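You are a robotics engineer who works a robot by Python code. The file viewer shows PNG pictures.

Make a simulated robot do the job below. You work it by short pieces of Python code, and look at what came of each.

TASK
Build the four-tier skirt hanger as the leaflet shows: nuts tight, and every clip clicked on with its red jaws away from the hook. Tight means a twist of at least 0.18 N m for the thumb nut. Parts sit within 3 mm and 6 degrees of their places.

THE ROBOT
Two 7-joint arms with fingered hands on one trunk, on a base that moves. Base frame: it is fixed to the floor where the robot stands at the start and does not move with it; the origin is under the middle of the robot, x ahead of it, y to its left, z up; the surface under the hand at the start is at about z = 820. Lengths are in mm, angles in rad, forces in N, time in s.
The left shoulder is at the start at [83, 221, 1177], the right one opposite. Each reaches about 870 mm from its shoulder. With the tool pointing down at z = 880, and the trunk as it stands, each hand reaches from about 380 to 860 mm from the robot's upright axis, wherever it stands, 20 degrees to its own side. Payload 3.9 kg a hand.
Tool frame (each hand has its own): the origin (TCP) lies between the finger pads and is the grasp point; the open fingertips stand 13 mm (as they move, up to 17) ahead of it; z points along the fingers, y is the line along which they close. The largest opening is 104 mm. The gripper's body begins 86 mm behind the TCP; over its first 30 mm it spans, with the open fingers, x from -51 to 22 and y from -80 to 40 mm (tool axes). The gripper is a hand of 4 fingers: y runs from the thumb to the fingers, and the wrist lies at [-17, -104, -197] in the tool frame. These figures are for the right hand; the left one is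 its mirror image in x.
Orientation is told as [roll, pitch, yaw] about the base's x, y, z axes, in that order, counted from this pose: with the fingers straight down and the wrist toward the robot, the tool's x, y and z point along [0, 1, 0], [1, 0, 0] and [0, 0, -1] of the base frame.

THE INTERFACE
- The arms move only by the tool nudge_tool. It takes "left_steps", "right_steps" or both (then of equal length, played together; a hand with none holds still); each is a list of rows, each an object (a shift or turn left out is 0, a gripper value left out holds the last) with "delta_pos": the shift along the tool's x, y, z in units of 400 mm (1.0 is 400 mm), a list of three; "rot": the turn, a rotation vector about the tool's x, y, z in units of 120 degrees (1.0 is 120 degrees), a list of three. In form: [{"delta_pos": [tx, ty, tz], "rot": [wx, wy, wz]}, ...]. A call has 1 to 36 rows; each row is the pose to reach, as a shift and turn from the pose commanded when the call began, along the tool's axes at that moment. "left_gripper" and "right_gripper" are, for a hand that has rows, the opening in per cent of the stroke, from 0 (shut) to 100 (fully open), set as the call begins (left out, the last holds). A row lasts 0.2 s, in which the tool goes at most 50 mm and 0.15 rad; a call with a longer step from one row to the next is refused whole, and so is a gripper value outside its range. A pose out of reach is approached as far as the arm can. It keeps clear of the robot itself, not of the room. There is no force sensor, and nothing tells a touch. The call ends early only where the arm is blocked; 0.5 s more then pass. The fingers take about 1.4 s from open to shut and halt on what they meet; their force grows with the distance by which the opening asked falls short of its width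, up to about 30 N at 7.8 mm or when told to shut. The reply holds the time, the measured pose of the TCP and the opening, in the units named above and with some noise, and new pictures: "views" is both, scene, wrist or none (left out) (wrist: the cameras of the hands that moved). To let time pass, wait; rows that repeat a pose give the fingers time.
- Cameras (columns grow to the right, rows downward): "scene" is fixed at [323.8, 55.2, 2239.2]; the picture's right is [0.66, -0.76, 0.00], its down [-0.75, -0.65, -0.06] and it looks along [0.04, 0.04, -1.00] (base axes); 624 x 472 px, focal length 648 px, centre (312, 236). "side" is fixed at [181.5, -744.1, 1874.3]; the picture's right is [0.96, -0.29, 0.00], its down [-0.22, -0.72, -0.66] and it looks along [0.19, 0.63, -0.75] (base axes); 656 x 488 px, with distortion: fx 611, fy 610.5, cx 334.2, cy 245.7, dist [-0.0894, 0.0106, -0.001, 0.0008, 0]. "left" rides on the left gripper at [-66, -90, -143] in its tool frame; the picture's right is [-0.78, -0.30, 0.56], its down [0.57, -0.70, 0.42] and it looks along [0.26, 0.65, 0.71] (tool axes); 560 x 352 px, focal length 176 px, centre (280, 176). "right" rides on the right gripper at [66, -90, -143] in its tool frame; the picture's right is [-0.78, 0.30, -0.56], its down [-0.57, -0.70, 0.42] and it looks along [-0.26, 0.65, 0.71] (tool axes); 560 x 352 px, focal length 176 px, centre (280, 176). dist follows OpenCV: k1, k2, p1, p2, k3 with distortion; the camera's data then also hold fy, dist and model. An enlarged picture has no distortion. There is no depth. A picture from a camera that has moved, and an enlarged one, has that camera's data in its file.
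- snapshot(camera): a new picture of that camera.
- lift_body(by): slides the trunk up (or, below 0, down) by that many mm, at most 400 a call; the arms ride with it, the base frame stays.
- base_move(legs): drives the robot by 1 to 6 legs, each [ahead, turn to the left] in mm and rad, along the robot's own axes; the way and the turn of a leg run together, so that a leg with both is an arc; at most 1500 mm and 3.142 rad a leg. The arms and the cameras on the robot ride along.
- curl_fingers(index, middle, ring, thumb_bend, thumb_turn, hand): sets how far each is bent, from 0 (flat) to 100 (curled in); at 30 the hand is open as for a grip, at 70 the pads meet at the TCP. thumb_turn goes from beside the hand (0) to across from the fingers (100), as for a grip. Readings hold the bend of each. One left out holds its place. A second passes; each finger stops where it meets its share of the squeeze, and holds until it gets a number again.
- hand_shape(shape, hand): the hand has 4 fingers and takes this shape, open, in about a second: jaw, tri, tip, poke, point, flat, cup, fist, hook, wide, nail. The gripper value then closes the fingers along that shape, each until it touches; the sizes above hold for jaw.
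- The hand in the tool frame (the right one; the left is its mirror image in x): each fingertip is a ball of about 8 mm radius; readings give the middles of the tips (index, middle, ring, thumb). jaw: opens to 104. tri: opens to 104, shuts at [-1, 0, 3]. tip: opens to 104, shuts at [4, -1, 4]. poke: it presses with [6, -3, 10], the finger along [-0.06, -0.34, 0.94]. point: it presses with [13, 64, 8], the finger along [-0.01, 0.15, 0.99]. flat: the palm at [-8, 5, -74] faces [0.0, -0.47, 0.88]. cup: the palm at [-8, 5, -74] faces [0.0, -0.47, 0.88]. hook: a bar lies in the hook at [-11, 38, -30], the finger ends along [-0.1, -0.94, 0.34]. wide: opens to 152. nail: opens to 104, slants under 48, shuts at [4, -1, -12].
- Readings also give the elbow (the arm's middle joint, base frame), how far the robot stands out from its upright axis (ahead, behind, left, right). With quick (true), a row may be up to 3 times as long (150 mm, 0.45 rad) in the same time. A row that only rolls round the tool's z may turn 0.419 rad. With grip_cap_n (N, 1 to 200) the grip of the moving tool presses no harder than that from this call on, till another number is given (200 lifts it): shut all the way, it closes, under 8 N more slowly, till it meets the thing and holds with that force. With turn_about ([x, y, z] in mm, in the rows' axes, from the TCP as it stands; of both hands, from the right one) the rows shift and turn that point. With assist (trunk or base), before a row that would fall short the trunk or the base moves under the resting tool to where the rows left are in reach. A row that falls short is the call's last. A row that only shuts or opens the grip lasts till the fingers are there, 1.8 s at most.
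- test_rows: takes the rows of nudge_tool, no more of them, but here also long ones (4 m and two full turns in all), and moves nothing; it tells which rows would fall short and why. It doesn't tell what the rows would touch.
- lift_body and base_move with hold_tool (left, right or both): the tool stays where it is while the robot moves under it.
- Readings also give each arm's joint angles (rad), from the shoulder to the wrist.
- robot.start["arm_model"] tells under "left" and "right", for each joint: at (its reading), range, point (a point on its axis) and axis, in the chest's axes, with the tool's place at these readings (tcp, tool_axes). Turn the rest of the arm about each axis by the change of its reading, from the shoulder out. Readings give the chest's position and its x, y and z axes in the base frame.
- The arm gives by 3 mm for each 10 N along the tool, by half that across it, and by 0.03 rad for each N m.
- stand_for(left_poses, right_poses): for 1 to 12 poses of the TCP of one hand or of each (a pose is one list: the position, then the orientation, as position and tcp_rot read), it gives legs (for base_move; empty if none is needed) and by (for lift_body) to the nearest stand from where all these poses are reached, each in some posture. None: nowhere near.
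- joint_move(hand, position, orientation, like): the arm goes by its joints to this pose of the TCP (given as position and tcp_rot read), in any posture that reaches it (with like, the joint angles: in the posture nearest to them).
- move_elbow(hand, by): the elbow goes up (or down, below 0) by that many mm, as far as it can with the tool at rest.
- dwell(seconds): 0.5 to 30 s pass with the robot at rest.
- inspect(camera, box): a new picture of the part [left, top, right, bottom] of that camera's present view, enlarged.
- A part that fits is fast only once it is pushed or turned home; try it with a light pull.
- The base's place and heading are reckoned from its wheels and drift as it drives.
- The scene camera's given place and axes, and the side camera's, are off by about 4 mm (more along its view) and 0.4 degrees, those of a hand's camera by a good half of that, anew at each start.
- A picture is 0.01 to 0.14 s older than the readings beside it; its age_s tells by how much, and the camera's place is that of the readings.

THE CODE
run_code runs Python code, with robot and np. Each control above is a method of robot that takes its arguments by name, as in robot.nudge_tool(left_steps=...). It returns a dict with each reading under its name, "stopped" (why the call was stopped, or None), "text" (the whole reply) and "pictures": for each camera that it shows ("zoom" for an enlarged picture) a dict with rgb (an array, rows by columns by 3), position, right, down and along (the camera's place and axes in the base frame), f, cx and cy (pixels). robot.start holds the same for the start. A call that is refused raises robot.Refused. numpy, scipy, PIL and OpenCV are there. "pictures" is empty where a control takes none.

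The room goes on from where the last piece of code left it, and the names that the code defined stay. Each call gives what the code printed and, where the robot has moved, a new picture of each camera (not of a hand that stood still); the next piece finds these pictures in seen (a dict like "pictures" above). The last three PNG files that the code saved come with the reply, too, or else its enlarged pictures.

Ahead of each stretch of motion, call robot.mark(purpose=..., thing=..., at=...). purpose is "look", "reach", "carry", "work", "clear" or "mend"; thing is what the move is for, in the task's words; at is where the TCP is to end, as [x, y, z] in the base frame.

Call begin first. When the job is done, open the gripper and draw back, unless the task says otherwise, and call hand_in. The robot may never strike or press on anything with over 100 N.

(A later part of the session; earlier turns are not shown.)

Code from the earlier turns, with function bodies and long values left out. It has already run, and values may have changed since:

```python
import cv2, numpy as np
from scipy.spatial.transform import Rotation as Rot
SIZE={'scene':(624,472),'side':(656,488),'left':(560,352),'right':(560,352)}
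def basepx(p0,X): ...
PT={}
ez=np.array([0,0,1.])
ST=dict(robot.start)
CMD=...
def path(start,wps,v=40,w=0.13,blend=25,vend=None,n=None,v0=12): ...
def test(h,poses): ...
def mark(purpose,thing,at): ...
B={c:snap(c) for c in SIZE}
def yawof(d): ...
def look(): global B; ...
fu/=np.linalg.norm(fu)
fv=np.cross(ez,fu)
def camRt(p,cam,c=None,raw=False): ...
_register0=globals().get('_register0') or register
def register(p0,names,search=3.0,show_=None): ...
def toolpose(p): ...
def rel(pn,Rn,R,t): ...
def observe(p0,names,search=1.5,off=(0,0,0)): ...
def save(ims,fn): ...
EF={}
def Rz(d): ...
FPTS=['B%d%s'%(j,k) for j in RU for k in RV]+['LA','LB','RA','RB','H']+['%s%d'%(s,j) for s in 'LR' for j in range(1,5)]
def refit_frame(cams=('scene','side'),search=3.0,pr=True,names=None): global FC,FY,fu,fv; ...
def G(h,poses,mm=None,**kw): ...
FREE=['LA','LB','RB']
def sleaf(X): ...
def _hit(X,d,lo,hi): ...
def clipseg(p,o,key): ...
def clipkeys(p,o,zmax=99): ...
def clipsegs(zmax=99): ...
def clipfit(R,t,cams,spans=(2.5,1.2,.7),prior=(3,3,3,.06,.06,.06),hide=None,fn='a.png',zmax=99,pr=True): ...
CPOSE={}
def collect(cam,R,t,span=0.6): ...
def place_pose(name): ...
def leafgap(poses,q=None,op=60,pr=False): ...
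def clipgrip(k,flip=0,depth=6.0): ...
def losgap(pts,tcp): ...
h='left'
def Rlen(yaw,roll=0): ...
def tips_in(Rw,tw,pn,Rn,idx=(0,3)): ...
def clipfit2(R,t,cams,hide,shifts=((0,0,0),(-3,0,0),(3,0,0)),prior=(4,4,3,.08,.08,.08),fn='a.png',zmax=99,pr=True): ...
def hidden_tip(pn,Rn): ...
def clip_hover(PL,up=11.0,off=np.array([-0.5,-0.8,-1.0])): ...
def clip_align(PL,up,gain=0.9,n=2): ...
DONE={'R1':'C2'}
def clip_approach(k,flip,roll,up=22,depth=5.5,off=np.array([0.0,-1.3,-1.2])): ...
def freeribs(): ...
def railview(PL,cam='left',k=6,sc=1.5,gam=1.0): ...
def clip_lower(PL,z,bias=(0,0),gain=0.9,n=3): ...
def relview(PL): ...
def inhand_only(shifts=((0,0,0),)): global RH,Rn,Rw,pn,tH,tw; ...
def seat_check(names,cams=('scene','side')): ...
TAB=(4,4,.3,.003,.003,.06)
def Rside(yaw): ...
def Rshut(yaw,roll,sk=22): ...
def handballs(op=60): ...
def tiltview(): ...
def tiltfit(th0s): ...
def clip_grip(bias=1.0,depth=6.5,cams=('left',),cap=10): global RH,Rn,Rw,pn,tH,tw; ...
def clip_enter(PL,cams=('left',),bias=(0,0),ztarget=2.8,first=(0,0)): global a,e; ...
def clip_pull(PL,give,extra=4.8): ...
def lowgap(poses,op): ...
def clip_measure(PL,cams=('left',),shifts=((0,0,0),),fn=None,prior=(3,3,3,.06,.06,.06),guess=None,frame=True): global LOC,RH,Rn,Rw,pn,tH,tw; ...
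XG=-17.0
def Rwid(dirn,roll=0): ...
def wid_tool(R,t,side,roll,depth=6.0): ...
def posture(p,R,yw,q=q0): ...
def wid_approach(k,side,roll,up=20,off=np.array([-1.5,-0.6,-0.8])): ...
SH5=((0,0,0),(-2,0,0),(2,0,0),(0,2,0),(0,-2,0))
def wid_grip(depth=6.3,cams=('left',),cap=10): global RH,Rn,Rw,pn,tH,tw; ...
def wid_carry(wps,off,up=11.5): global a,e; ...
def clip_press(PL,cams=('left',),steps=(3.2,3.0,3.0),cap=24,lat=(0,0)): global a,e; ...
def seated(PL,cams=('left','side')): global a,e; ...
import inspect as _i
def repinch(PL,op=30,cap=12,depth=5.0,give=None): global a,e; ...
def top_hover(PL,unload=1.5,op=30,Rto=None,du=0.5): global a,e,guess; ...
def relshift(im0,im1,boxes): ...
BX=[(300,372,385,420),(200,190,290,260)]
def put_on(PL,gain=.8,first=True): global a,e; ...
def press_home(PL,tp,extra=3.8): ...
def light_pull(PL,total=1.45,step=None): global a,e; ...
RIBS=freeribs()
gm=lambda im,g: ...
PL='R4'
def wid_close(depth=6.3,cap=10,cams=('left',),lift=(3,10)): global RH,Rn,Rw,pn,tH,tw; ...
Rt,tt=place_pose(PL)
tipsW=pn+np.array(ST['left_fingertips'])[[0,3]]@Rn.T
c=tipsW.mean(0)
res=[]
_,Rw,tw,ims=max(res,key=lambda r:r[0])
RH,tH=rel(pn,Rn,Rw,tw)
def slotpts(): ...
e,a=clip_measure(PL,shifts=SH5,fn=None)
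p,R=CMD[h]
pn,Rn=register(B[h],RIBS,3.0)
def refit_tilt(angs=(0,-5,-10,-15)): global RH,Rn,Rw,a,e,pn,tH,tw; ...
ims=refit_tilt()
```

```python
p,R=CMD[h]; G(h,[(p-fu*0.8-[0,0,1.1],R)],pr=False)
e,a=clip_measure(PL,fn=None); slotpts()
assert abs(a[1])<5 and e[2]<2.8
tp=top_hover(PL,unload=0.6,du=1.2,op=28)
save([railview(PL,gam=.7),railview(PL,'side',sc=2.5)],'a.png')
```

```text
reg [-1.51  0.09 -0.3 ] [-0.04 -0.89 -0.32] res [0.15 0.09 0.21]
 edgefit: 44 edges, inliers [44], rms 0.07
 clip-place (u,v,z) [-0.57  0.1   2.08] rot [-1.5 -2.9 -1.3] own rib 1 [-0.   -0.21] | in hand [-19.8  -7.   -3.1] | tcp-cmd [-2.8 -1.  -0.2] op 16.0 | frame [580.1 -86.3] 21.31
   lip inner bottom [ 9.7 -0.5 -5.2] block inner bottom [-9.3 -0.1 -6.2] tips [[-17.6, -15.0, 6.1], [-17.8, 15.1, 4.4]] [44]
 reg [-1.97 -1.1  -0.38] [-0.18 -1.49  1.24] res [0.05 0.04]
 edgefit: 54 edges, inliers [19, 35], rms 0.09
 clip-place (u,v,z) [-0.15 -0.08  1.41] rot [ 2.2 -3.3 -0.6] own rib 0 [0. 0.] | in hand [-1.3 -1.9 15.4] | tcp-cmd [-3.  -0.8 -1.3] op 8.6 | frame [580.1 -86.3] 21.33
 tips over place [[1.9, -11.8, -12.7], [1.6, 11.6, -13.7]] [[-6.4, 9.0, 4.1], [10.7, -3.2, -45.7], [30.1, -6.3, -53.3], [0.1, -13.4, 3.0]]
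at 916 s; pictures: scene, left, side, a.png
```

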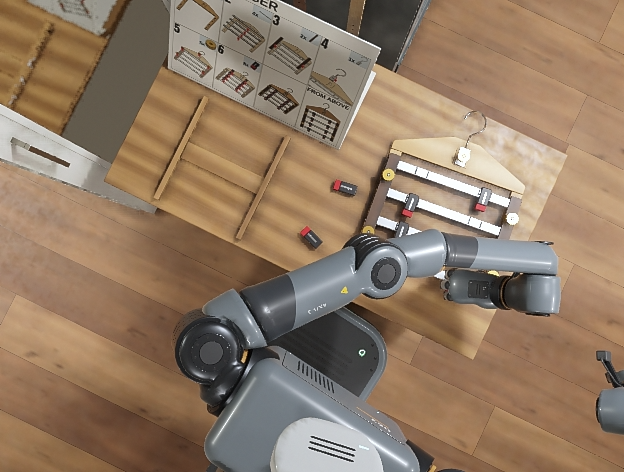

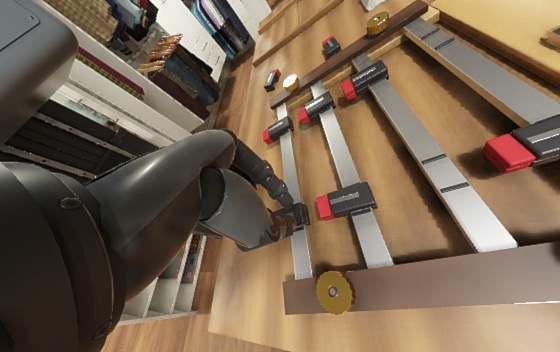

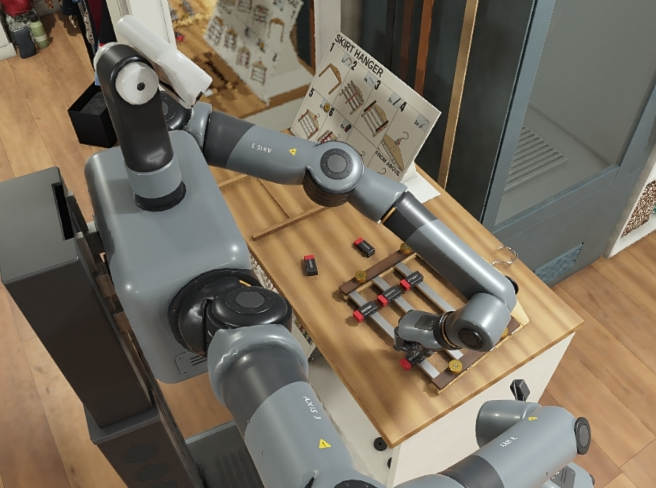

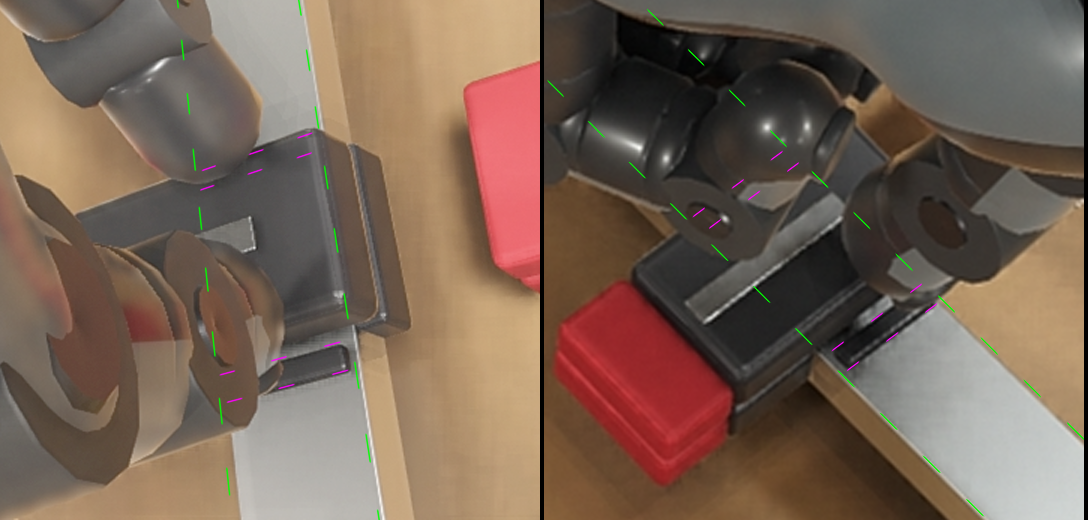

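```python
mark('work','clip',CMD[h][0]-[0,0,8])
tp=press_home(PL,tp,extra=4.8)
```

```text
to seat 3.3
 reg [-1.99 -0.27  0.68] [-0.71 -0.97 -0.28] res [0.02 0.04 0.08]
 edgefit: 46 edges, inliers [12, 34], rms 0.11
 clip-place (u,v,z) [ 0.02 -0.42  0.54] rot [ 0.6 -0.9 -1.4] own rib 1 [0.   0.09] | in hand [-1.1 -1.5 12.5] | tcp-cmd [-2.6 -1.   3. ] op 0.0 | frame [580.  -86.3] 21.29
   tips over place [[4.4, -2.5, -9.7], [-2.8, 4.9, -11.0]] meas-cmd [-1.7 -0.8  2.8] [12, 34]
at 918 s; pictures: scene, left, side, a.png
```

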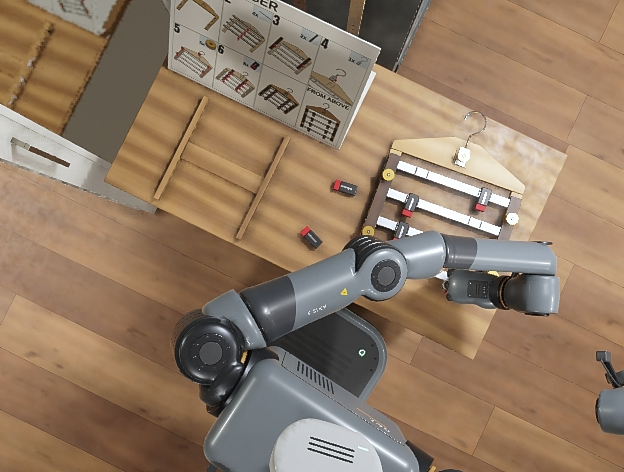

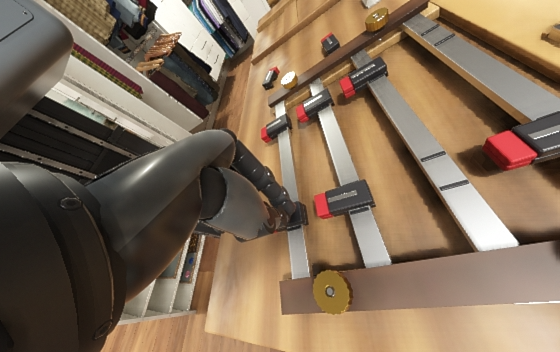

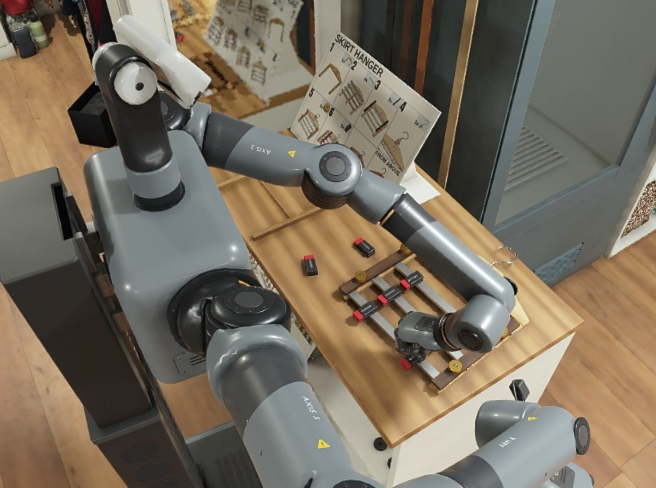

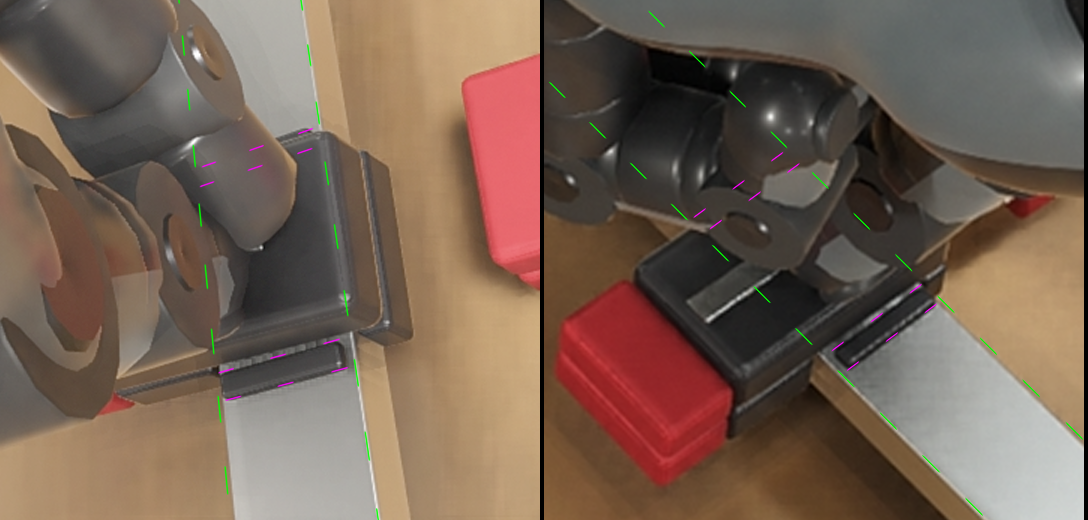

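```python
p,R=CMD[h]; G(h,[(p-[0,0,1.5],R)],pr=False); tp=seated(PL)
repinch(PL,op=28,depth=5.0,cap=11)
im0,im1=light_pull(PL,total=1.6); print(relshift(im0,im1,BX))
```

```text
reg [-1.99 -0.33  0.75] [ 0.42 -0.62 -0.29] res [0.02 0.05 0.09]
 edgefit: 43 edges, inliers [11, 32], rms 0.10
 clip-place (u,v,z) [-0.   -0.57  0.76] rot [ 0.6 -1.2 -1.4] own rib 1 [0.   0.11] | in hand [-1.  -1.1 12.2] | tcp-cmd [-2.3 -1.3  4.5] op 0.0 | frame [579.9 -86.3] 21.27
   tips over place [[4.6, -2.1, -9.7], [-3.7, 3.6, -11.1]] meas-cmd [-1.3 -1.   4.2] [11, 32]
 reg [-1.1  -0.45 -0.92] [-1.46 -0.47  0.38] res [0.03 0.06]
 edgefit: 44 edges, inliers [44], rms 0.12
 clip-place (u,v,z) [ 0.55 -0.05  0.11] rot [ 0.5 -0.8 -1.3] own rib 0 [0. 0.] | in hand [-20.7  -5.6  12.6] | tcp-cmd [-2.6 -0.7 -0.2] op 27.3 | frame [580.  -86.3] 21.3
 open tips [[-18.2, -22.5, -8.9], [-14.6, 21.9, -9.6]] 27.3
 gap [12.  8.  6.]
 reg [-1.35 -0.22 -0.49] [-0.98  0.12  0.57] res [0.06 0.04]
 edgefit: 43 edges, inliers [43], rms 0.09
 clip-place (u,v,z) [ 0.5  -0.03  0.04] rot [ 0.4 -0.7 -1.4] own rib 0 [0. 0.] | in hand [-21.1  -6.2  -2.2] | tcp-cmd [-2.5  0.3 -0.8] op 17.5 | frame [579.9 -86.3] 21.27
 pinched [[-18.1, -16.7, 6.8], [-17.9, 15.8, 4.2]] 17.5 [-1.1  1.  -0.4]
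 reg [-1.37 -0.29 -0.51] [-0.84 -0.06  0.79] res [0.09 0.04]
 edgefit: 44 edges, inliers [44], rms 0.11
 clip-place (u,v,z) [ 0.51 -0.06  0.01] rot [ 0.5 -0.8 -1.5] own rib 0 [0. 0.] | in hand [-21.   -6.2  -1.9] | tcp-cmd [-2.5  0.4 -1.4] op 17.5 | frame [579.9 -86.3] 21.27
 pull 0.8, hand rose 0.2 meas-cmd [-1.1  1.  -1.1]
[(0, 0, 0.99), (0, 0, 0.96)]
at 924 s; pictures: scene, left, side, a.png
```

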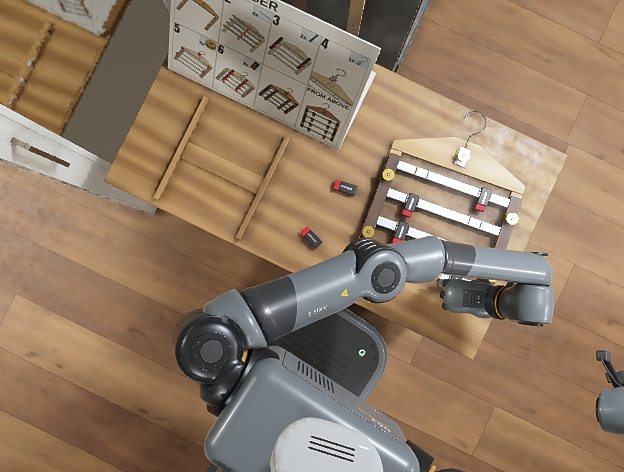

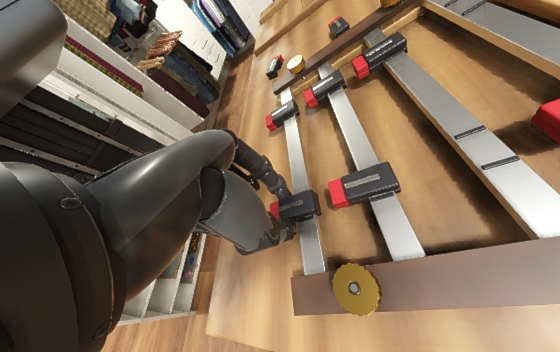

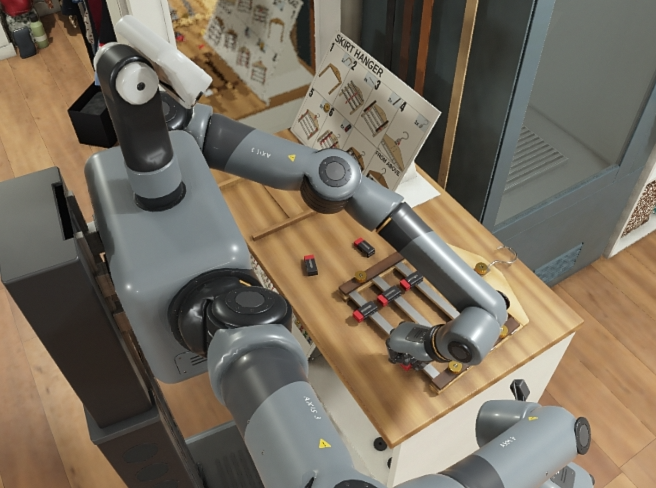

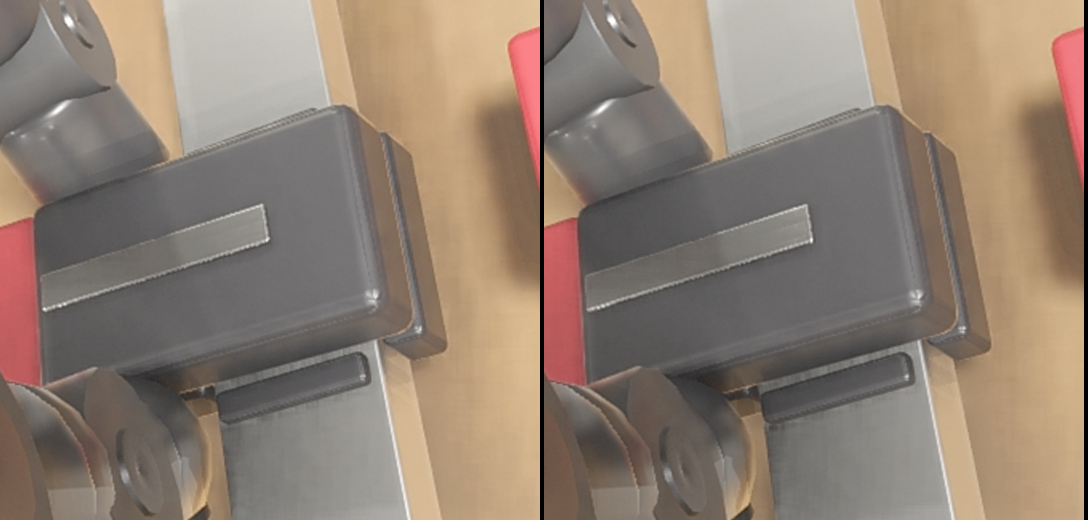

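```python
DONE['R4']='C8'; RIBS=freeribs(); print(RIBS,list(FPTS))
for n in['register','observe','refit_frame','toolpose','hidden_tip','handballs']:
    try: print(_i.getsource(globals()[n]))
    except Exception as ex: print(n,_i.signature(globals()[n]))
look()
for k in('C7','C4'):
    R_,t_=clipfit(*CPOSE[k],['scene','side'],fn=None,prior=TAB,pr=False); print(k,t_.round(1),round(yawof(R_[:,0]),1),EF['n'],CPOSE[k][1].round(1))
p0,R0_=CMD[h]
for k,roll,pl in(('C7',-10,'R2'),('C7',0,'R2'),('C4',0,'R2'),('C7',-10,'L1')):
    ta=wid_approach(k,-1,roll); 
    ps=path((p0+[0,0,14],R0_),[(p0+[0,0,45],R0_),(ta[0]+[0,0,40],ta[1]),ta],v=42,w=0.14,blend=16,vend=6,v0=14)
    tg=wid_tool(*CPOSE[k],-1,roll)
    o,q_=leafgap(ps+[tg],op=35); print(k,roll,pl,'yaw %.0f'%yawof(ta[1][:,1]),len(ps),o[:,[0,2,3]].min(0).round(2),lowgap(ps+[tg],35).min(),q_.round(2))
    Rt,tt=place_pose(pl); tpl=wid_tool(Rt,tt,-1,roll); print('   place',tpl[0].round(1),round(yawof(tpl[1][:,1])),lowgap([tpl],24),lowgap([tpl],28))
    ps2=path(tg,[(tg[0]+[0,0,55],tg[1]),(tpl[0]+[0,0,40],tpl[1]),tpl],v=38,w=0.14,blend=14)
    o,q2=leafgap(ps2,q_,op=24); print('   ',len(ps2),o[:,[0,2,3]].min(0).round(2),q2.round(2),lowgap(ps2,24).min())
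```

```text
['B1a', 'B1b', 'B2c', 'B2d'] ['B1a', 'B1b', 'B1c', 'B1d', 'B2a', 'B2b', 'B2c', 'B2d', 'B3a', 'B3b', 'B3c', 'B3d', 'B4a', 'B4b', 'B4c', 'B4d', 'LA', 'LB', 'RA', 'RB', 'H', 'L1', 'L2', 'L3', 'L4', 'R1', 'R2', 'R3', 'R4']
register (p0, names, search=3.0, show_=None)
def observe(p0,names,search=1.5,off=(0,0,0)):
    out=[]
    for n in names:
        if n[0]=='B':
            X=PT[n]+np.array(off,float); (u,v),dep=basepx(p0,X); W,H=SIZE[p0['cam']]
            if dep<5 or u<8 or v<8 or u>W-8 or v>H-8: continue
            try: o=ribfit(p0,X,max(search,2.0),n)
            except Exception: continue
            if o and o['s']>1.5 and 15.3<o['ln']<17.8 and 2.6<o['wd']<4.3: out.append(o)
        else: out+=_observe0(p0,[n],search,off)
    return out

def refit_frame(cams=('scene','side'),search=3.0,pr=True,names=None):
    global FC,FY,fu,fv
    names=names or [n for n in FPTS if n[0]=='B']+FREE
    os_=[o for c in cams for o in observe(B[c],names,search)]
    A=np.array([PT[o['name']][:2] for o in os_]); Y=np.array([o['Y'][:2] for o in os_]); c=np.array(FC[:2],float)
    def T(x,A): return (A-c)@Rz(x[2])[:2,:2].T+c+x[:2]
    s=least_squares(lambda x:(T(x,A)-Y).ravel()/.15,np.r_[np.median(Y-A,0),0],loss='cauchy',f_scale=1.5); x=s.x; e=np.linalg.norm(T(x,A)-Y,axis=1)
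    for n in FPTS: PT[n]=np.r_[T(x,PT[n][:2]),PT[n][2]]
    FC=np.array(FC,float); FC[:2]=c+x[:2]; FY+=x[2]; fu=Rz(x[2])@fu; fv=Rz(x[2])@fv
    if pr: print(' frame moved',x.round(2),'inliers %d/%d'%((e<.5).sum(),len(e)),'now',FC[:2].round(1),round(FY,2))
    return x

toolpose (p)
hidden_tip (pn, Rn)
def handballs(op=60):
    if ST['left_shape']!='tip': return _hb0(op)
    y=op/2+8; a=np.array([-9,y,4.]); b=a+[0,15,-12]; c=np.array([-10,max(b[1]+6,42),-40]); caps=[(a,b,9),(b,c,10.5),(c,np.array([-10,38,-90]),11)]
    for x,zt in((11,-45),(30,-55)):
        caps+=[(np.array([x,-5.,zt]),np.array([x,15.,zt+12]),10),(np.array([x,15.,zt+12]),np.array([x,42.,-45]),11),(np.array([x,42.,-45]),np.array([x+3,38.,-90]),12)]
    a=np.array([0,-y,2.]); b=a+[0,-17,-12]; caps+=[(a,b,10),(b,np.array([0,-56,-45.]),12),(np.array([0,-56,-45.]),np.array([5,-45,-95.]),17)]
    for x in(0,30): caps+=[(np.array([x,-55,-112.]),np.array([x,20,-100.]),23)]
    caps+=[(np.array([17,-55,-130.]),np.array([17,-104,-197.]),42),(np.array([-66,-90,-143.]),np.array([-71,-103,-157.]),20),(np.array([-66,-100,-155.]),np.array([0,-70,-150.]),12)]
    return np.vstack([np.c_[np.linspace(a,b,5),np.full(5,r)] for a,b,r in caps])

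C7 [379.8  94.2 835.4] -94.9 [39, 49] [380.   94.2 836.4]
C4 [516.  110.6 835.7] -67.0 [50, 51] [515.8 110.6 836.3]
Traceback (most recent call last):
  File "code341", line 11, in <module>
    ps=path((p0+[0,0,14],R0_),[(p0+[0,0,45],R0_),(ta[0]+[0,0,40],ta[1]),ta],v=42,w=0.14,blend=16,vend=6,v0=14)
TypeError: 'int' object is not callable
at 924 s; pictures: 14415_zoom.png, 14416_zoom.png, 14417_zoom.png
```

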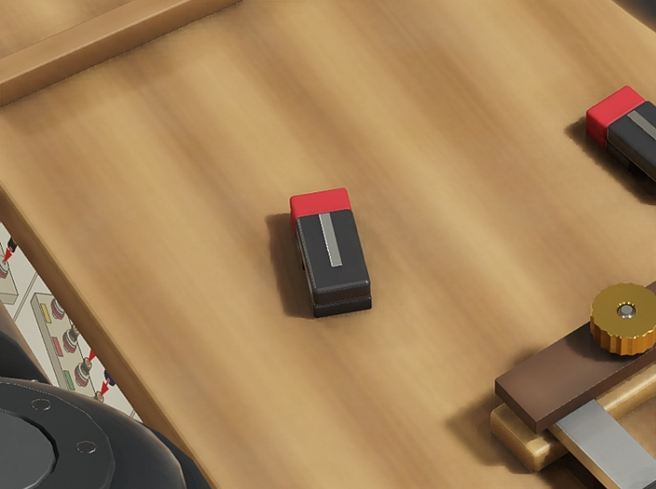

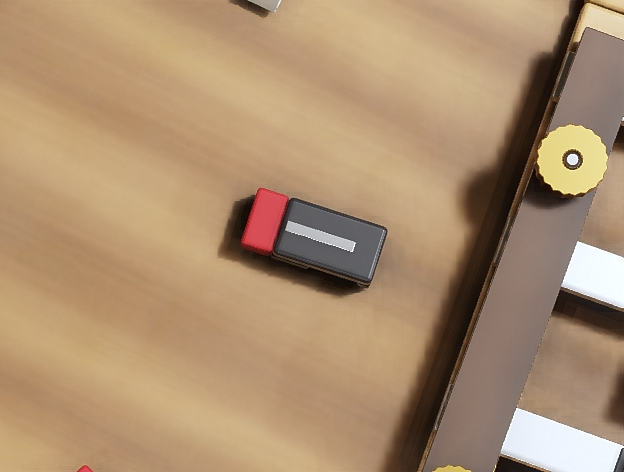

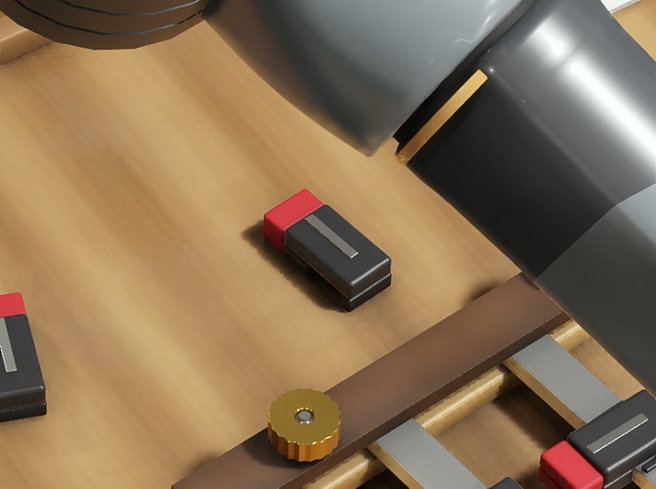

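```python
import dis,types
def gnames(code):
    s=set(i.argval for i in dis.get_instructions(code) if i.opname=='LOAD_GLOBAL')
    for c in code.co_consts:
        if isinstance(c,types.CodeType): s|=gnames(c)
    return s
import builtins
users={}
for nm_,f_ in list(globals().items()):
    if isinstance(f_,types.FunctionType) and f_.__globals__ is globals():
        for g_ in gnames(f_.__code__): users.setdefault(g_,[]).append(nm_)
for g_,u_ in users.items():
    if g_ not in globals():
        if not hasattr(builtins,g_): print('missing',g_,u_)
    elif isinstance(globals()[g_],(int,float,str)): print(g_,repr(globals()[g_])[:20],u_)
print(gnames(path.__code__))
```

```text
PIXOFF 0.5 ['ortho', 'mosaic']
ang -25 ['path']
EPOCH 1 ['_tag']
ZF np.float64(832.76834 ['rail_target', 'F', 'lean_pose', 'flip_prepare', 'flip_sweep', 'align', 'insert']
FY np.float64(21.268909 ['lean_pose', 'flip_prepare', 'lean_measure', 'refit_frame', 'hookcheck', 'set_frame', 'centre_and_close', 'clip_measure']
LH np.float64(303.01439 ['leafd', 'sleaf']
RIBL 16.0 ['ribfit']
NK_ 10.0 ['nutsegs']
NR_ 12.7 ['nutsegs']
NH_ 3.55 ['nutsegs', 'nutfit']
h 'left' ['hookcheck', 'clip_measure', 'clip_align', 'clip_grip', 'clip_lower', 'relview', 'inhand_only', 'tiltview', 'tiltfit', 'clip_enter', 'clip_press', 'clip_pull', 'wid_grip', 'wid_carry', 'top_hover', 'seated', 'repinch', 'put_on', 'press_home', 'light_pull', 'wid_close', 'refit_tilt']
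curya -74 ['light_stroke']
z 15 ['ln']
S 'LB' ['studview']
SKEW 7.9 ['Rlen']
XG -17.0 ['wid_tool', 'wid_grip', 'repinch', 'wid_close']
PL 'R4' ['wid_grip', 'wid_carry', 'wid_close', 'slotpts', 'refit_tilt']
{'Rot', 'float', 'range', 'ang', 'int', 'np', 'min', 'Slerp', 'len', 'max'}
at 924 s; pictures: none, as the robot has not moved
```

```python
def show_calls(code,name):
    ins=list(dis.get_instructions(code))
    for j,i_ in enumerate(ins):
        if i_.opname=='LOAD_GLOBAL' and i_.argval==name: print(code.co_name,' '.join('%s'%(x.argrepr or x.opname) for x in ins[max(0,j-22):j+32])); print()
    for c in code.co_consts:
        if isinstance(c,types.CodeType): show_calls(c,name)
show_calls(path.__code__,'ang')
```

```text
path i 1 + BINARY_SUBSCR BUILD_LIST CALL CALL sl max + NULL np linalg norm + NULL|self pts i 1 + BINARY_SUBSCR pts i BINARY_SUBSCR - CALL ang + NULL Rs i BINARY_SUBSCR Rs i 1 + BINARY_SUBSCR CALL v * w / 0.001 CALL L max + NULL 2 int + NULL L 0.5 / CALL CALL k np arange + NULL|self k CALL k /
at 924 s; pictures: none, as the robot has not moved
```

```python
def ang(Ra,Rb): return float(np.linalg.norm(Rot.from_matrix(Ra.T@Rb).as_rotvec()))
p0,R0_=CMD[h]
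def plan_clip(k,rl,pl):
    ta=wid_approach(k,-1,rl); 
    ps=path((p0+[0,0,14],R0_),[(p0+[0,0,45],R0_),(ta[0]+[0,0,40],ta[1]),ta],v=42,w=0.14,blend=16,vend=6,v0=14)
    tg=wid_tool(*CPOSE[k],-1,rl)
    o,q_=leafgap(ps+[tg],op=35); print(k,rl,pl,'yaw %.0f'%yawof(ta[1][:,1]),len(ps),o[:,[0,2,3]].min(0).round(2),lowgap(ps+[tg],35).min(),q_.round(2))
    Rt,tt=place_pose(pl); tpl=wid_tool(Rt,tt,-1,rl); print('   place',tpl[0].round(1),round(yawof(tpl[1][:,1])),lowgap([tpl],24),lowgap([tpl],28))
    ps2=path(tg,[(tg[0]+[0,0,55],tg[1]),(tpl[0]+[0,0,40],tpl[1]),tpl],v=38,w=0.14,blend=14)
    o,q2=leafgap(ps2,q_,op=24); print('   ',len(ps2),o[:,[0,2,3]].min(0).round(2),q2.round(2),lowgap(ps2,24).min())
    return ta,tg,tpl,ps,ps2
for args in(('C7',-10,'R2'),('C7',0,'R2'),('C4',0,'R2'),('C7',-10,'L1'),('C4',0,'L1')): _=plan_clip(*args)
```

```text
C7 -10 R2 yaw -171 13 [146.22 124.71   0.21] 20.0 [ 1.4   0.95 -2.01  1.74 -1.18  1.26  0.91]
   place [ 624.3 -145.5  845.2] -55 [9.] [7.]
    19 [153.21 107.21   0.52] [ 1.46  0.48 -1.99  1.21 -0.63  0.37  2.44] 9.0
C7 0 R2 yaw -170 12 [141.44 111.08   0.21] 22.0 [ 1.31  1.06 -1.94  1.74 -1.13  1.25  0.71]
   place [ 623.8 -145.6  845.9] -55 [9.] [7.]
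    19 [148.52 106.12   0.4 ] [ 1.61  0.46 -2.15  1.34 -0.7   0.13  2.57] 9.0
C4 0 R2 yaw -143 16 [34.51 15.74  0.21] 19.0 [ 1.26  0.93 -1.85  1.26 -0.82  1.3   0.76]
   place [ 623.8 -145.6  845.9] -55 [9.] [7.]
    16 [41.84 23.03  0.4 ] [ 1.61  0.46 -2.16  1.34 -0.68  0.13  2.56] 9.0
C7 -10 L1 yaw -171 13 [146.22 124.71   0.21] 20.0 [ 1.4   0.95 -2.01  1.74 -1.18  1.26  0.91]
   place [632.1  12.4 845.2] -55 [5.] [3.]
    19 [71.85 29.83  0.56] [ 1.32  0.83 -1.91  1.29 -0.56  0.51  2.1 ] 5.0
C4 0 L1 yaw -143 16 [34.51 15.74  0.21] 19.0 [ 1.26  0.93 -1.85  1.26 -0.82  1.3   0.76]
   place [631.6  12.2 845.9] -55 [3.] [2.]
    16 [41.83 23.01  0.58] [ 1.38  0.88 -1.97  1.43 -0.67  0.28  2.14] 3.0
at 924 s; pictures: none, as the robot has not moved
```

```python
for args in(('C4',-10,'L1'),('C4',-5,'L1'),('C4',5,'L1')): _=plan_clip(*args)
def campose(p,R):
    c=p+R@np.array([-66,-90,-143.]); A=R@np.array([[-0.78,-0.30,0.56],[0.57,-0.70,0.42],[0.26,0.65,0.71]]).T; return c,A
for pl_,rl in(('R2',-10),('L1',0)):
    Rt,tt=place_pose(pl_); p_,R_=wid_tool(Rt,tt+[0,0,9],-1,rl); c_,A_=campose(p_,R_)
    out=[]
    for n_ in ['B1a','B1b','B2c','B2d','LA','LB','RA','RB','H']:
        x_=(PT[n_]-c_)@A_
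        if x_[2]>5: out.append((n_,int(280+176*x_[0]/x_[2]),int(176+176*x_[1]/x_[2])))
    for n_ in DONE:
        x_=(place_pose(n_)[1]-c_)@A_
        if x_[2]>5: out.append(('clip'+n_,int(280+176*x_[0]/x_[2]),int(176+176*x_[1]/x_[2])))
    print(pl_,out)
ta,tg,tpl,ps,ps2=plan_clip('C7',-10,'R2')
print(test(h,ps[1::2]+[ps[-1],tg]+ps2[1::2]+[tpl,(tpl[0]+fu*17,tpl[1])])['text'][:300])
```

```text
C4 -10 L1 yaw -143 16 [38.46  8.22  0.21] 16.0 [ 1.34  0.83 -1.94  1.2  -0.85  1.35  0.89]
   place [632.1  12.4 845.2] -55 [5.] [3.]
    16 [45.56 15.36  0.62] [ 1.33  0.83 -1.92  1.29 -0.54  0.5   2.09] 5.0
C4 -5 L1 yaw -143 16 [36.59 12.29  0.21] 19.0 [ 1.3   0.88 -1.9   1.24 -0.84  1.32  0.83]
   place [631.9  12.3 845.5] -55 [4.] [3.]
    16 [43.65 19.49  0.62] [ 1.35  0.86 -1.93  1.37 -0.61  0.39  2.11] 4.0
C4 5 L1 yaw -143 16 [32.55 18.79  0.21] 19.0 [ 1.22  0.98 -1.81  1.29 -0.8   1.28  0.68]
   place [631.3  12.1 846.2] -55 [2.] [1.]
    16 [40.11 25.96  0.51] [ 1.42  0.89 -2.03  1.5  -0.72  0.16  2.17] 2.0
R2 [('B1a', 209, 458), ('B1b', 213, 398), ('B2c', 276, 228), ('B2d', 274, 205), ('LA', 220, 776), ('LB', 915, 1335), ('RA', 240, 166), ('RB', 345, 127), ('H', 162, 311), ('clipR1', 222, 228), ('clipL4', 610, 489), ('clipR3', 334, 198), ('clipL2', 291, 444), ('clipL3', 416, 462), ('clipR4', 411, 177)]
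L1 [('B1a', 279, 228), ('B1b', 277, 205), ('B2c', 308, 112), ('B2d', 304, 101), ('LA', 307, 286), ('LB', 590, 247), ('RA', 274, 83), ('RB', 355, 24), ('H', 232, 179), ('clipR1', 266, 126), ('clipL4', 534, 122), ('clipR3', 350, 73), ('clipL2', 332, 194), ('clipL3', 413, 166), ('clipR4', 411, 36)]
C7 -10 R2 yaw -171 13 [146.22 124.71   0.21] 20.0 [ 1.4   0.95 -2.01  1.74 -1.18  1.26  0.91]
   place [ 624.3 -145.5  845.2] -55 [9.] [7.]
    19 [153.21 107.21   0.52] [ 1.46  0.48 -1.99  1.21 -0.63  0.37  2.44] 9.0
every row is in reach
left fingertips at the last pose, as now bent (base frame): [[639.0, -157.0, 841.0], [655.0, -128.0, 899.0], [669.0, -114.0, 902.0], [628.0, -125.0, 843.0]]
at 924 s; pictures: scene, side
```

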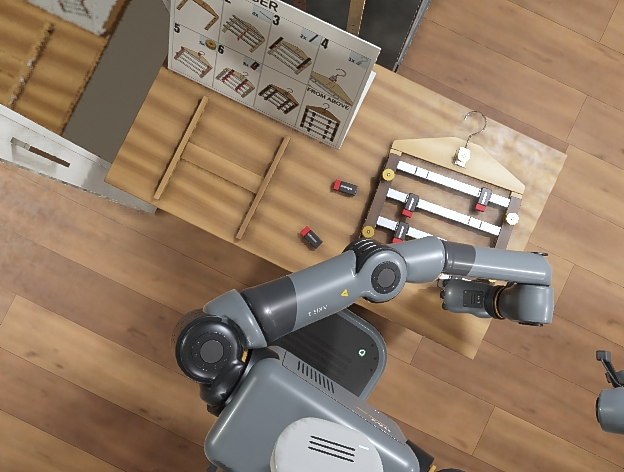

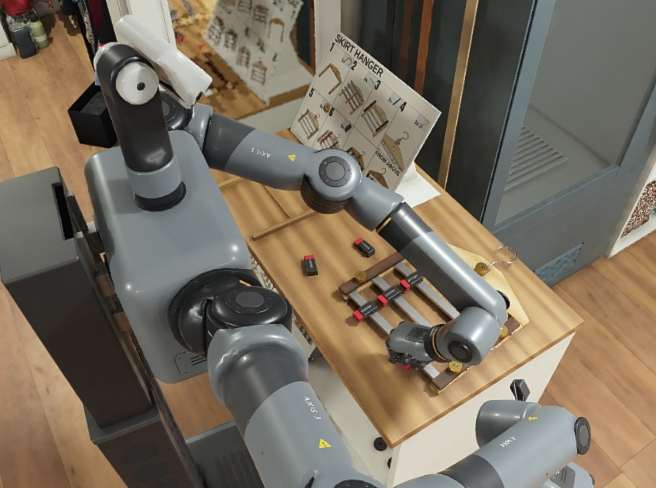

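```python
k='C7'; p0,R0_=CMD[h]
mark('clear','clip',p0+[0,0,30])
G(h,[(p0-[0,0,0.8],R0_),(p0-[0,0,0.6],R0_),(p0+[0,0,4],R0_),(p0+[0,0,14],R0_)],28,grip_cap_n=200,pr=False)
mark('reach','clip',tg[0])
G(h,ps+[ps[-1]],35,pr=False)
look(); pn,Rn=toolpose(B[h]); Rw,tw=clipfit2(*CPOSE[k],[h],hidden_tip(pn,Rn),shifts=SH5,prior=TAB,fn=None); ims=list(EF['ims'])
print(tw.round(1),yawof(Rw[:,0]),tips_in(Rw,tw,pn,Rn).round(1).tolist(),ST['left_opening'],(pn-CMD[h][0]).round(1))
refit_frame(names=RIBS)
ims+=seat_check(list(DONE))[:0]
save(ims,'a.png')
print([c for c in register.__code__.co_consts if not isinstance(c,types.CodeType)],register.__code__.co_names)
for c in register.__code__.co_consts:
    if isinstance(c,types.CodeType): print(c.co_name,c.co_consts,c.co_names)
```

```text
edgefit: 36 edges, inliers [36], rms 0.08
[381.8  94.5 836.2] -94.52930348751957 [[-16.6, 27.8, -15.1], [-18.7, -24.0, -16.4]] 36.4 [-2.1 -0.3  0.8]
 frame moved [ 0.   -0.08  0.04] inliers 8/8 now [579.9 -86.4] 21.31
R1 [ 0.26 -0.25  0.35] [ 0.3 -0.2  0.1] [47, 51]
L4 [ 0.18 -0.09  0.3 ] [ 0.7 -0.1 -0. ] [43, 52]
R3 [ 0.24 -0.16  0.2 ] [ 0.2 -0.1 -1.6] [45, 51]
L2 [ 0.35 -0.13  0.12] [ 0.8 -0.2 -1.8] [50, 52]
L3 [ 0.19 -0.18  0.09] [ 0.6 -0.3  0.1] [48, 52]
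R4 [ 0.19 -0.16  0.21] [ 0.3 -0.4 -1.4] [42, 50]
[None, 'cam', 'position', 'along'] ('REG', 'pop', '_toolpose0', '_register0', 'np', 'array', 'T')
at 930 s; pictures: scene, left, side, a.png
```

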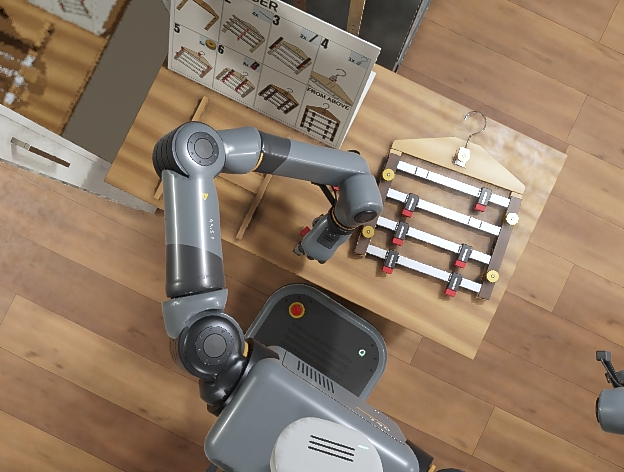

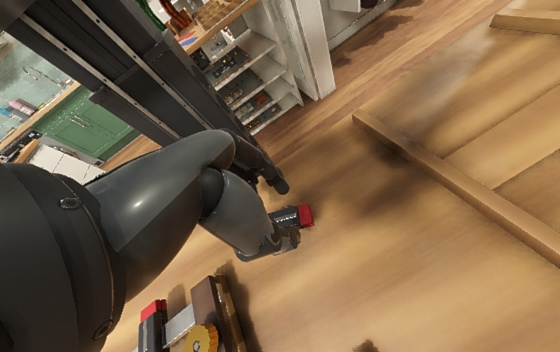

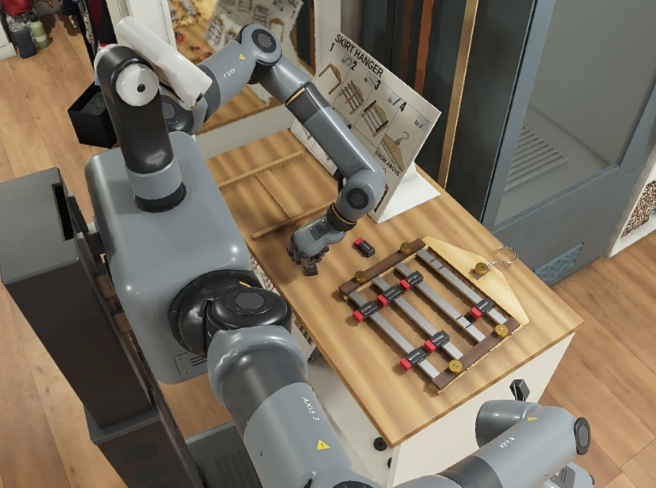

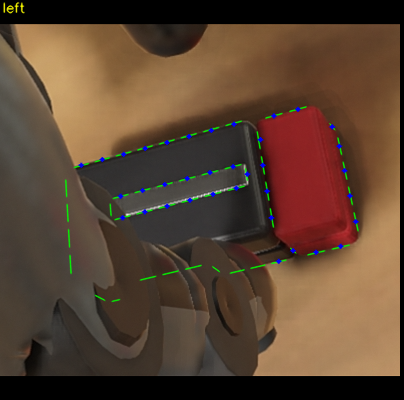

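```python
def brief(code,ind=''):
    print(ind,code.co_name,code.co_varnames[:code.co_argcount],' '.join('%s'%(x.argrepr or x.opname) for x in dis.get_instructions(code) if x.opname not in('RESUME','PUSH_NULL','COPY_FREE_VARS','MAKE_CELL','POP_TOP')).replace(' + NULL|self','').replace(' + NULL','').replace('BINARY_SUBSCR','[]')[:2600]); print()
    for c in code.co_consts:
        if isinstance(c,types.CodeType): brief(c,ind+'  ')
brief(register.__code__); brief(_register0.__code__); brief(toolpose.__code__); brief(clipfit2.__code__); print(TAB,SH5,FREE)
```

```text
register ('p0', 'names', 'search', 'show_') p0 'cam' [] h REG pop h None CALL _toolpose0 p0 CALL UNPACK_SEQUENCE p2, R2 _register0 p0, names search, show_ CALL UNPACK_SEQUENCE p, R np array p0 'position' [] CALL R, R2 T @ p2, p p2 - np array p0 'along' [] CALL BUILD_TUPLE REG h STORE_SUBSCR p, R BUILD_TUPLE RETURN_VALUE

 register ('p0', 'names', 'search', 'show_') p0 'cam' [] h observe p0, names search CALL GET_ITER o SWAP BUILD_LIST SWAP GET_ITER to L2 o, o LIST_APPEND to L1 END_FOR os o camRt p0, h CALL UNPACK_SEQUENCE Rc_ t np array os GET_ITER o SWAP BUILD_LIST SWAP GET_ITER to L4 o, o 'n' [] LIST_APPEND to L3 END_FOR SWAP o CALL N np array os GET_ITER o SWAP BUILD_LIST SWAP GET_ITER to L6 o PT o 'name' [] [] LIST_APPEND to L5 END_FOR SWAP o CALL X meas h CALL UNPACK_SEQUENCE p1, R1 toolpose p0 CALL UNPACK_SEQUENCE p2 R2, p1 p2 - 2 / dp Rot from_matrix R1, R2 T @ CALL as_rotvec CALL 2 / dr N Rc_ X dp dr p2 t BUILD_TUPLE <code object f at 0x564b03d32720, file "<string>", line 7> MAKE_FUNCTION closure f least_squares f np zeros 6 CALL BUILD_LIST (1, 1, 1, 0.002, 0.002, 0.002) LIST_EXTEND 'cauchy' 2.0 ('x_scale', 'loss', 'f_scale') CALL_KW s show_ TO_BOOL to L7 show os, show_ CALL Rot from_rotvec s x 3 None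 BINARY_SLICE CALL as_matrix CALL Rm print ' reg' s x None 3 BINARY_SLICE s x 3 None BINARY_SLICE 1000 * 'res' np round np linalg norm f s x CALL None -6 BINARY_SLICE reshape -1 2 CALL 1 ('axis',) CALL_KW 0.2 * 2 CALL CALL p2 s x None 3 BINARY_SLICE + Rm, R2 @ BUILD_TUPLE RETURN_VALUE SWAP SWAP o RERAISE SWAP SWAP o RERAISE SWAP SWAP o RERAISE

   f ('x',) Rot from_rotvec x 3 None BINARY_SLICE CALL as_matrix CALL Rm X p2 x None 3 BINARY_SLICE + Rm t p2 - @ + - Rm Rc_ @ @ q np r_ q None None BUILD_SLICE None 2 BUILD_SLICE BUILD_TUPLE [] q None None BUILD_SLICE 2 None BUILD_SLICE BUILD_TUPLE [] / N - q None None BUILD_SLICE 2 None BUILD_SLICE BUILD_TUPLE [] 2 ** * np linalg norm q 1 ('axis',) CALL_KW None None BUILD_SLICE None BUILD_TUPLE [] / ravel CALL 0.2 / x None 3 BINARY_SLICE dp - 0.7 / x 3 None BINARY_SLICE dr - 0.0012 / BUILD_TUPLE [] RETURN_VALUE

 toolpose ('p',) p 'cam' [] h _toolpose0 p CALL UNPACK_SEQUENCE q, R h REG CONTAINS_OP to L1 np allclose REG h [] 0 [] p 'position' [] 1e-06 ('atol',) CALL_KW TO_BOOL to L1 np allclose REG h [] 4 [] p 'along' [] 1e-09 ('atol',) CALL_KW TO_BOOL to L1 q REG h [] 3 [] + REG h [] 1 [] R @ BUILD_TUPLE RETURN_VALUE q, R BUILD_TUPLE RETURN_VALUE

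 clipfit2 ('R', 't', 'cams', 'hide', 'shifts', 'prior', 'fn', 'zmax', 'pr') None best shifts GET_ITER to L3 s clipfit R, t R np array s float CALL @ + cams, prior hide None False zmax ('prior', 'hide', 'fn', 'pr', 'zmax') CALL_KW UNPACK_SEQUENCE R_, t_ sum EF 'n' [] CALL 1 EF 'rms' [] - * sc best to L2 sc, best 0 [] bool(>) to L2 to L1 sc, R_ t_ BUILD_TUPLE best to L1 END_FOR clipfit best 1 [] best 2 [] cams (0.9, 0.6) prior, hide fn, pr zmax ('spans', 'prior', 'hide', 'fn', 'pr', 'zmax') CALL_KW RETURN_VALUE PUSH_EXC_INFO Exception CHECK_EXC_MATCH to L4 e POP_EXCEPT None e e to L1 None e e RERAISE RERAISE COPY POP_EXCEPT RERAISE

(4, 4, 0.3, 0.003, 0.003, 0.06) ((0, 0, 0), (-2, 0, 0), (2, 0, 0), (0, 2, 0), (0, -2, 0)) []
at 930 s; pictures: none, as the robot has not moved
```

```python
SEATYAW={'R1':0.1,'L4':0.0,'R3':-1.6,'L2':-1.8,'L3':0.1,'R4':-1.4}
KM=np.array([-11.,0,2])
def seat_pose(nm):
    Rt,tt=place_pose(nm); return Rz(SEATYAW.get(nm,0))@Rt,tt+fu*.2-fv*.15+ez*.2
def addK(nm):
    R_,t_=seat_pose(nm); PT['K'+nm]=t_+R_@KM
    if isinstance(FPTS,dict): FPTS['K'+nm]=None
    elif 'K'+nm not in FPTS: FPTS.append('K'+nm)
print(type(FPTS), (list(FPTS.items())[0] if isinstance(FPTS,dict) else None))
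if '_observe1' not in globals(): _observe1=observe
def observe(p0,names,search=1.5,off=(0,0,0)):
    out=_observe1(p0,[n for n in names if n[0]!='K'],search,off); cam=p0['cam']; keep=dict(EF)
    for n in names:
        if n[0]!='K': continue
        (u,v),dep=basepx(p0,PT[n]); W,H=SIZE[cam]
        if dep<5 or u<25 or v<18 or u>W-25 or v>H-18: continue
        hand=cam in('left','right'); hide=hidden_tip(*toolpose(p0)) if hand else None
        try:
            R_,t_=seat_pose(n[1:]); pri=(4,4,.2,.004,.004,.01)
            R_,t_=clipfit2(R_,t_,[cam],hide,shifts=SH5 if hand else ((0,0,0),),prior=pri,fn=None,pr=False) if hand else clipfit(R_,t_,[cam],fn=None,prior=pri,pr=False)
        except Exception as ex_: continue
        if sum(EF['n'])<28 or EF['rms']>0.25: continue
        Y=t_+R_@KM; o=dict(name=n,Y=Y,ne=sum(EF['n']))
        if hand: Rc_,tc=camRt(p0,cam); q=(Y-tc)@Rc_; o['n']=q[:2]/q[2]
        out.append(o)
    EF.update(keep); return out
for nm in DONE: addK(nm)
KS=['K'+n for n in DONE]
import time; t0_=time.time()
for c in('scene','side','left'):
    print(c,[(o['name'],o.get('ne'),((o['Y']-PT[o['name']])@np.c_[fu,fv,ez]).round(2).tolist()) for o in observe(B[c],KS+RIBS,3.0)],round(time.time()-t0_,1))
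```

```text
<class 'list'> None
scene [('B1a', None, [0.12, 0.02, 0.0]), ('B1b', None, [0.12, 0.06, 0.0]), ('B2c', None, [0.06, 0.0, 0.0]), ('B2d', None, [0.12, 0.01, 0.0]), ('KR1', 49, [0.07, -0.11, -0.01]), ('KL4', 43, [-0.09, 0.1, -0.01]), ('KR3', 46, [-0.06, 0.04, -0.01]), ('KL2', 50, [0.11, 0.08, -0.01]), ('KL3', 50, [-0.1, 0.05, -0.01]), ('KR4', 41, [-0.12, 0.04, -0.01])] 13.4
side [('B1a', None, [-0.18, -0.03, 0.0]), ('B1b', None, [-0.12, -0.08, 0.0]), ('B2c', None, [-0.06, 0.01, 0.0]), ('B2d', None, [-0.06, -0.01, 0.0]), ('KR1', 51, [0.19, -0.06, -0.01]), ('KL4', 52, [0.09, 0.13, 0.01]), ('KR3', 51, [0.06, 0.04, -0.0]), ('KL2', 52, [0.11, -0.01, -0.0]), ('KL3', 52, [0.03, -0.1, -0.0]), ('KR4', 50, [0.04, -0.04, -0.01])] 29.1
left [] 36.0
at 930 s; pictures: 14476_zoom.png, 14477_zoom.png, 14478_zoom.png
```

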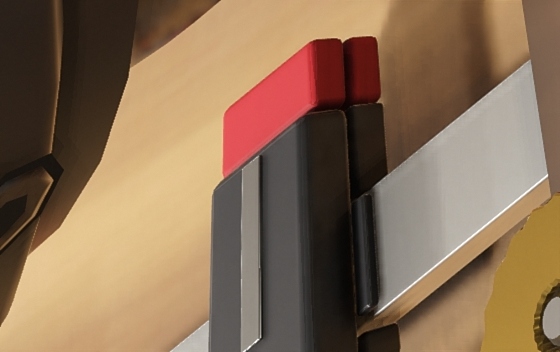

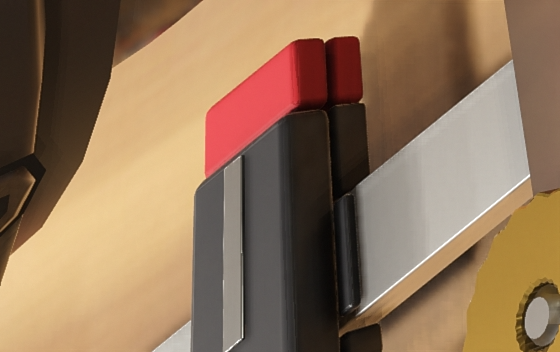

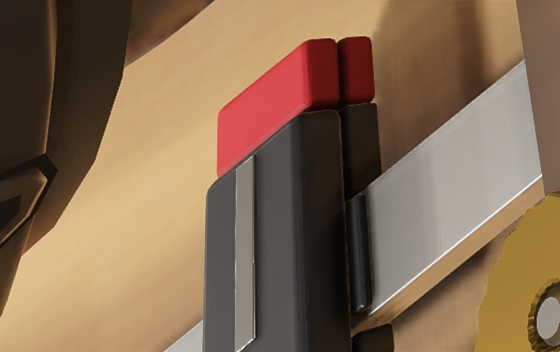

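```python
PL='R2'
def wid_down(depth=5.0):
    global Rw,tw,pn,Rn
    tp=tips_in(Rw,tw,pn,Rn); d=Rw@(np.array([XG,0,depth])-tp.mean(0)); p,R=CMD[h]; print(d.round(1))
    G(h,[(p+d*[s1,s1,s2],R) for s1,s2 in((.7,.25),(1,.6),(1,.88),(1,1))],pr=False)
    look(); pn,Rn=toolpose(B[h]); Rw,tw=clipfit2(Rw,tw,[h],hidden_tip(pn,Rn),shifts=SH5,prior=TAB,fn=None); tp=tips_in(Rw,tw,pn,Rn); print(tw.round(1),' open tips',tp.round(1).tolist(),EF['n'],(pn-CMD[h][0]).round(1))
    if abs(tp[:,0].mean()-XG)>3.5 or np.abs(tp[:,2]-depth).max()>2.5 or EF['n'][0]<25: save(list(EF['ims']),'a.png'); raise RuntimeError('tips off')
look(); pn,Rn=toolpose(B[h]); Rw,tw=clipfit2(*CPOSE[k],[h],hidden_tip(pn,Rn),shifts=SH5,prior=TAB,fn=None)
wid_down(); wid_close()
```

```text
edgefit: 36 edges, inliers [36], rms 0.09
[  1.8  -0.8 -20.8]
 edgefit: 40 edges, inliers [40], rms 0.09
[381.5  95.1 836. ]  open tips [[-15.4, 25.2, 6.1], [-17.4, -26.5, 4.7]] [40] [-1.9 -0.3  0.2]
 edgefit: 36 edges, inliers [36], rms 0.14
 held [377.9  95.  831.6] yaw -105.0 tilt [ 1.7 12.1] [[-12.5, 16.4, 5.5], [-17.3, -16.4, 3.7]] 18.3 [10.5  6.4 -0.9]
 lifted [10.7  6.3  0.9] yaw -102.9 tilt [ 2.5 15. ] [[-13.1, 16.1, 4.4], [-18.9, -18.2, 4.0]] 16.5 [37]
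at 934 s; pictures: scene, left, side, a.png
```

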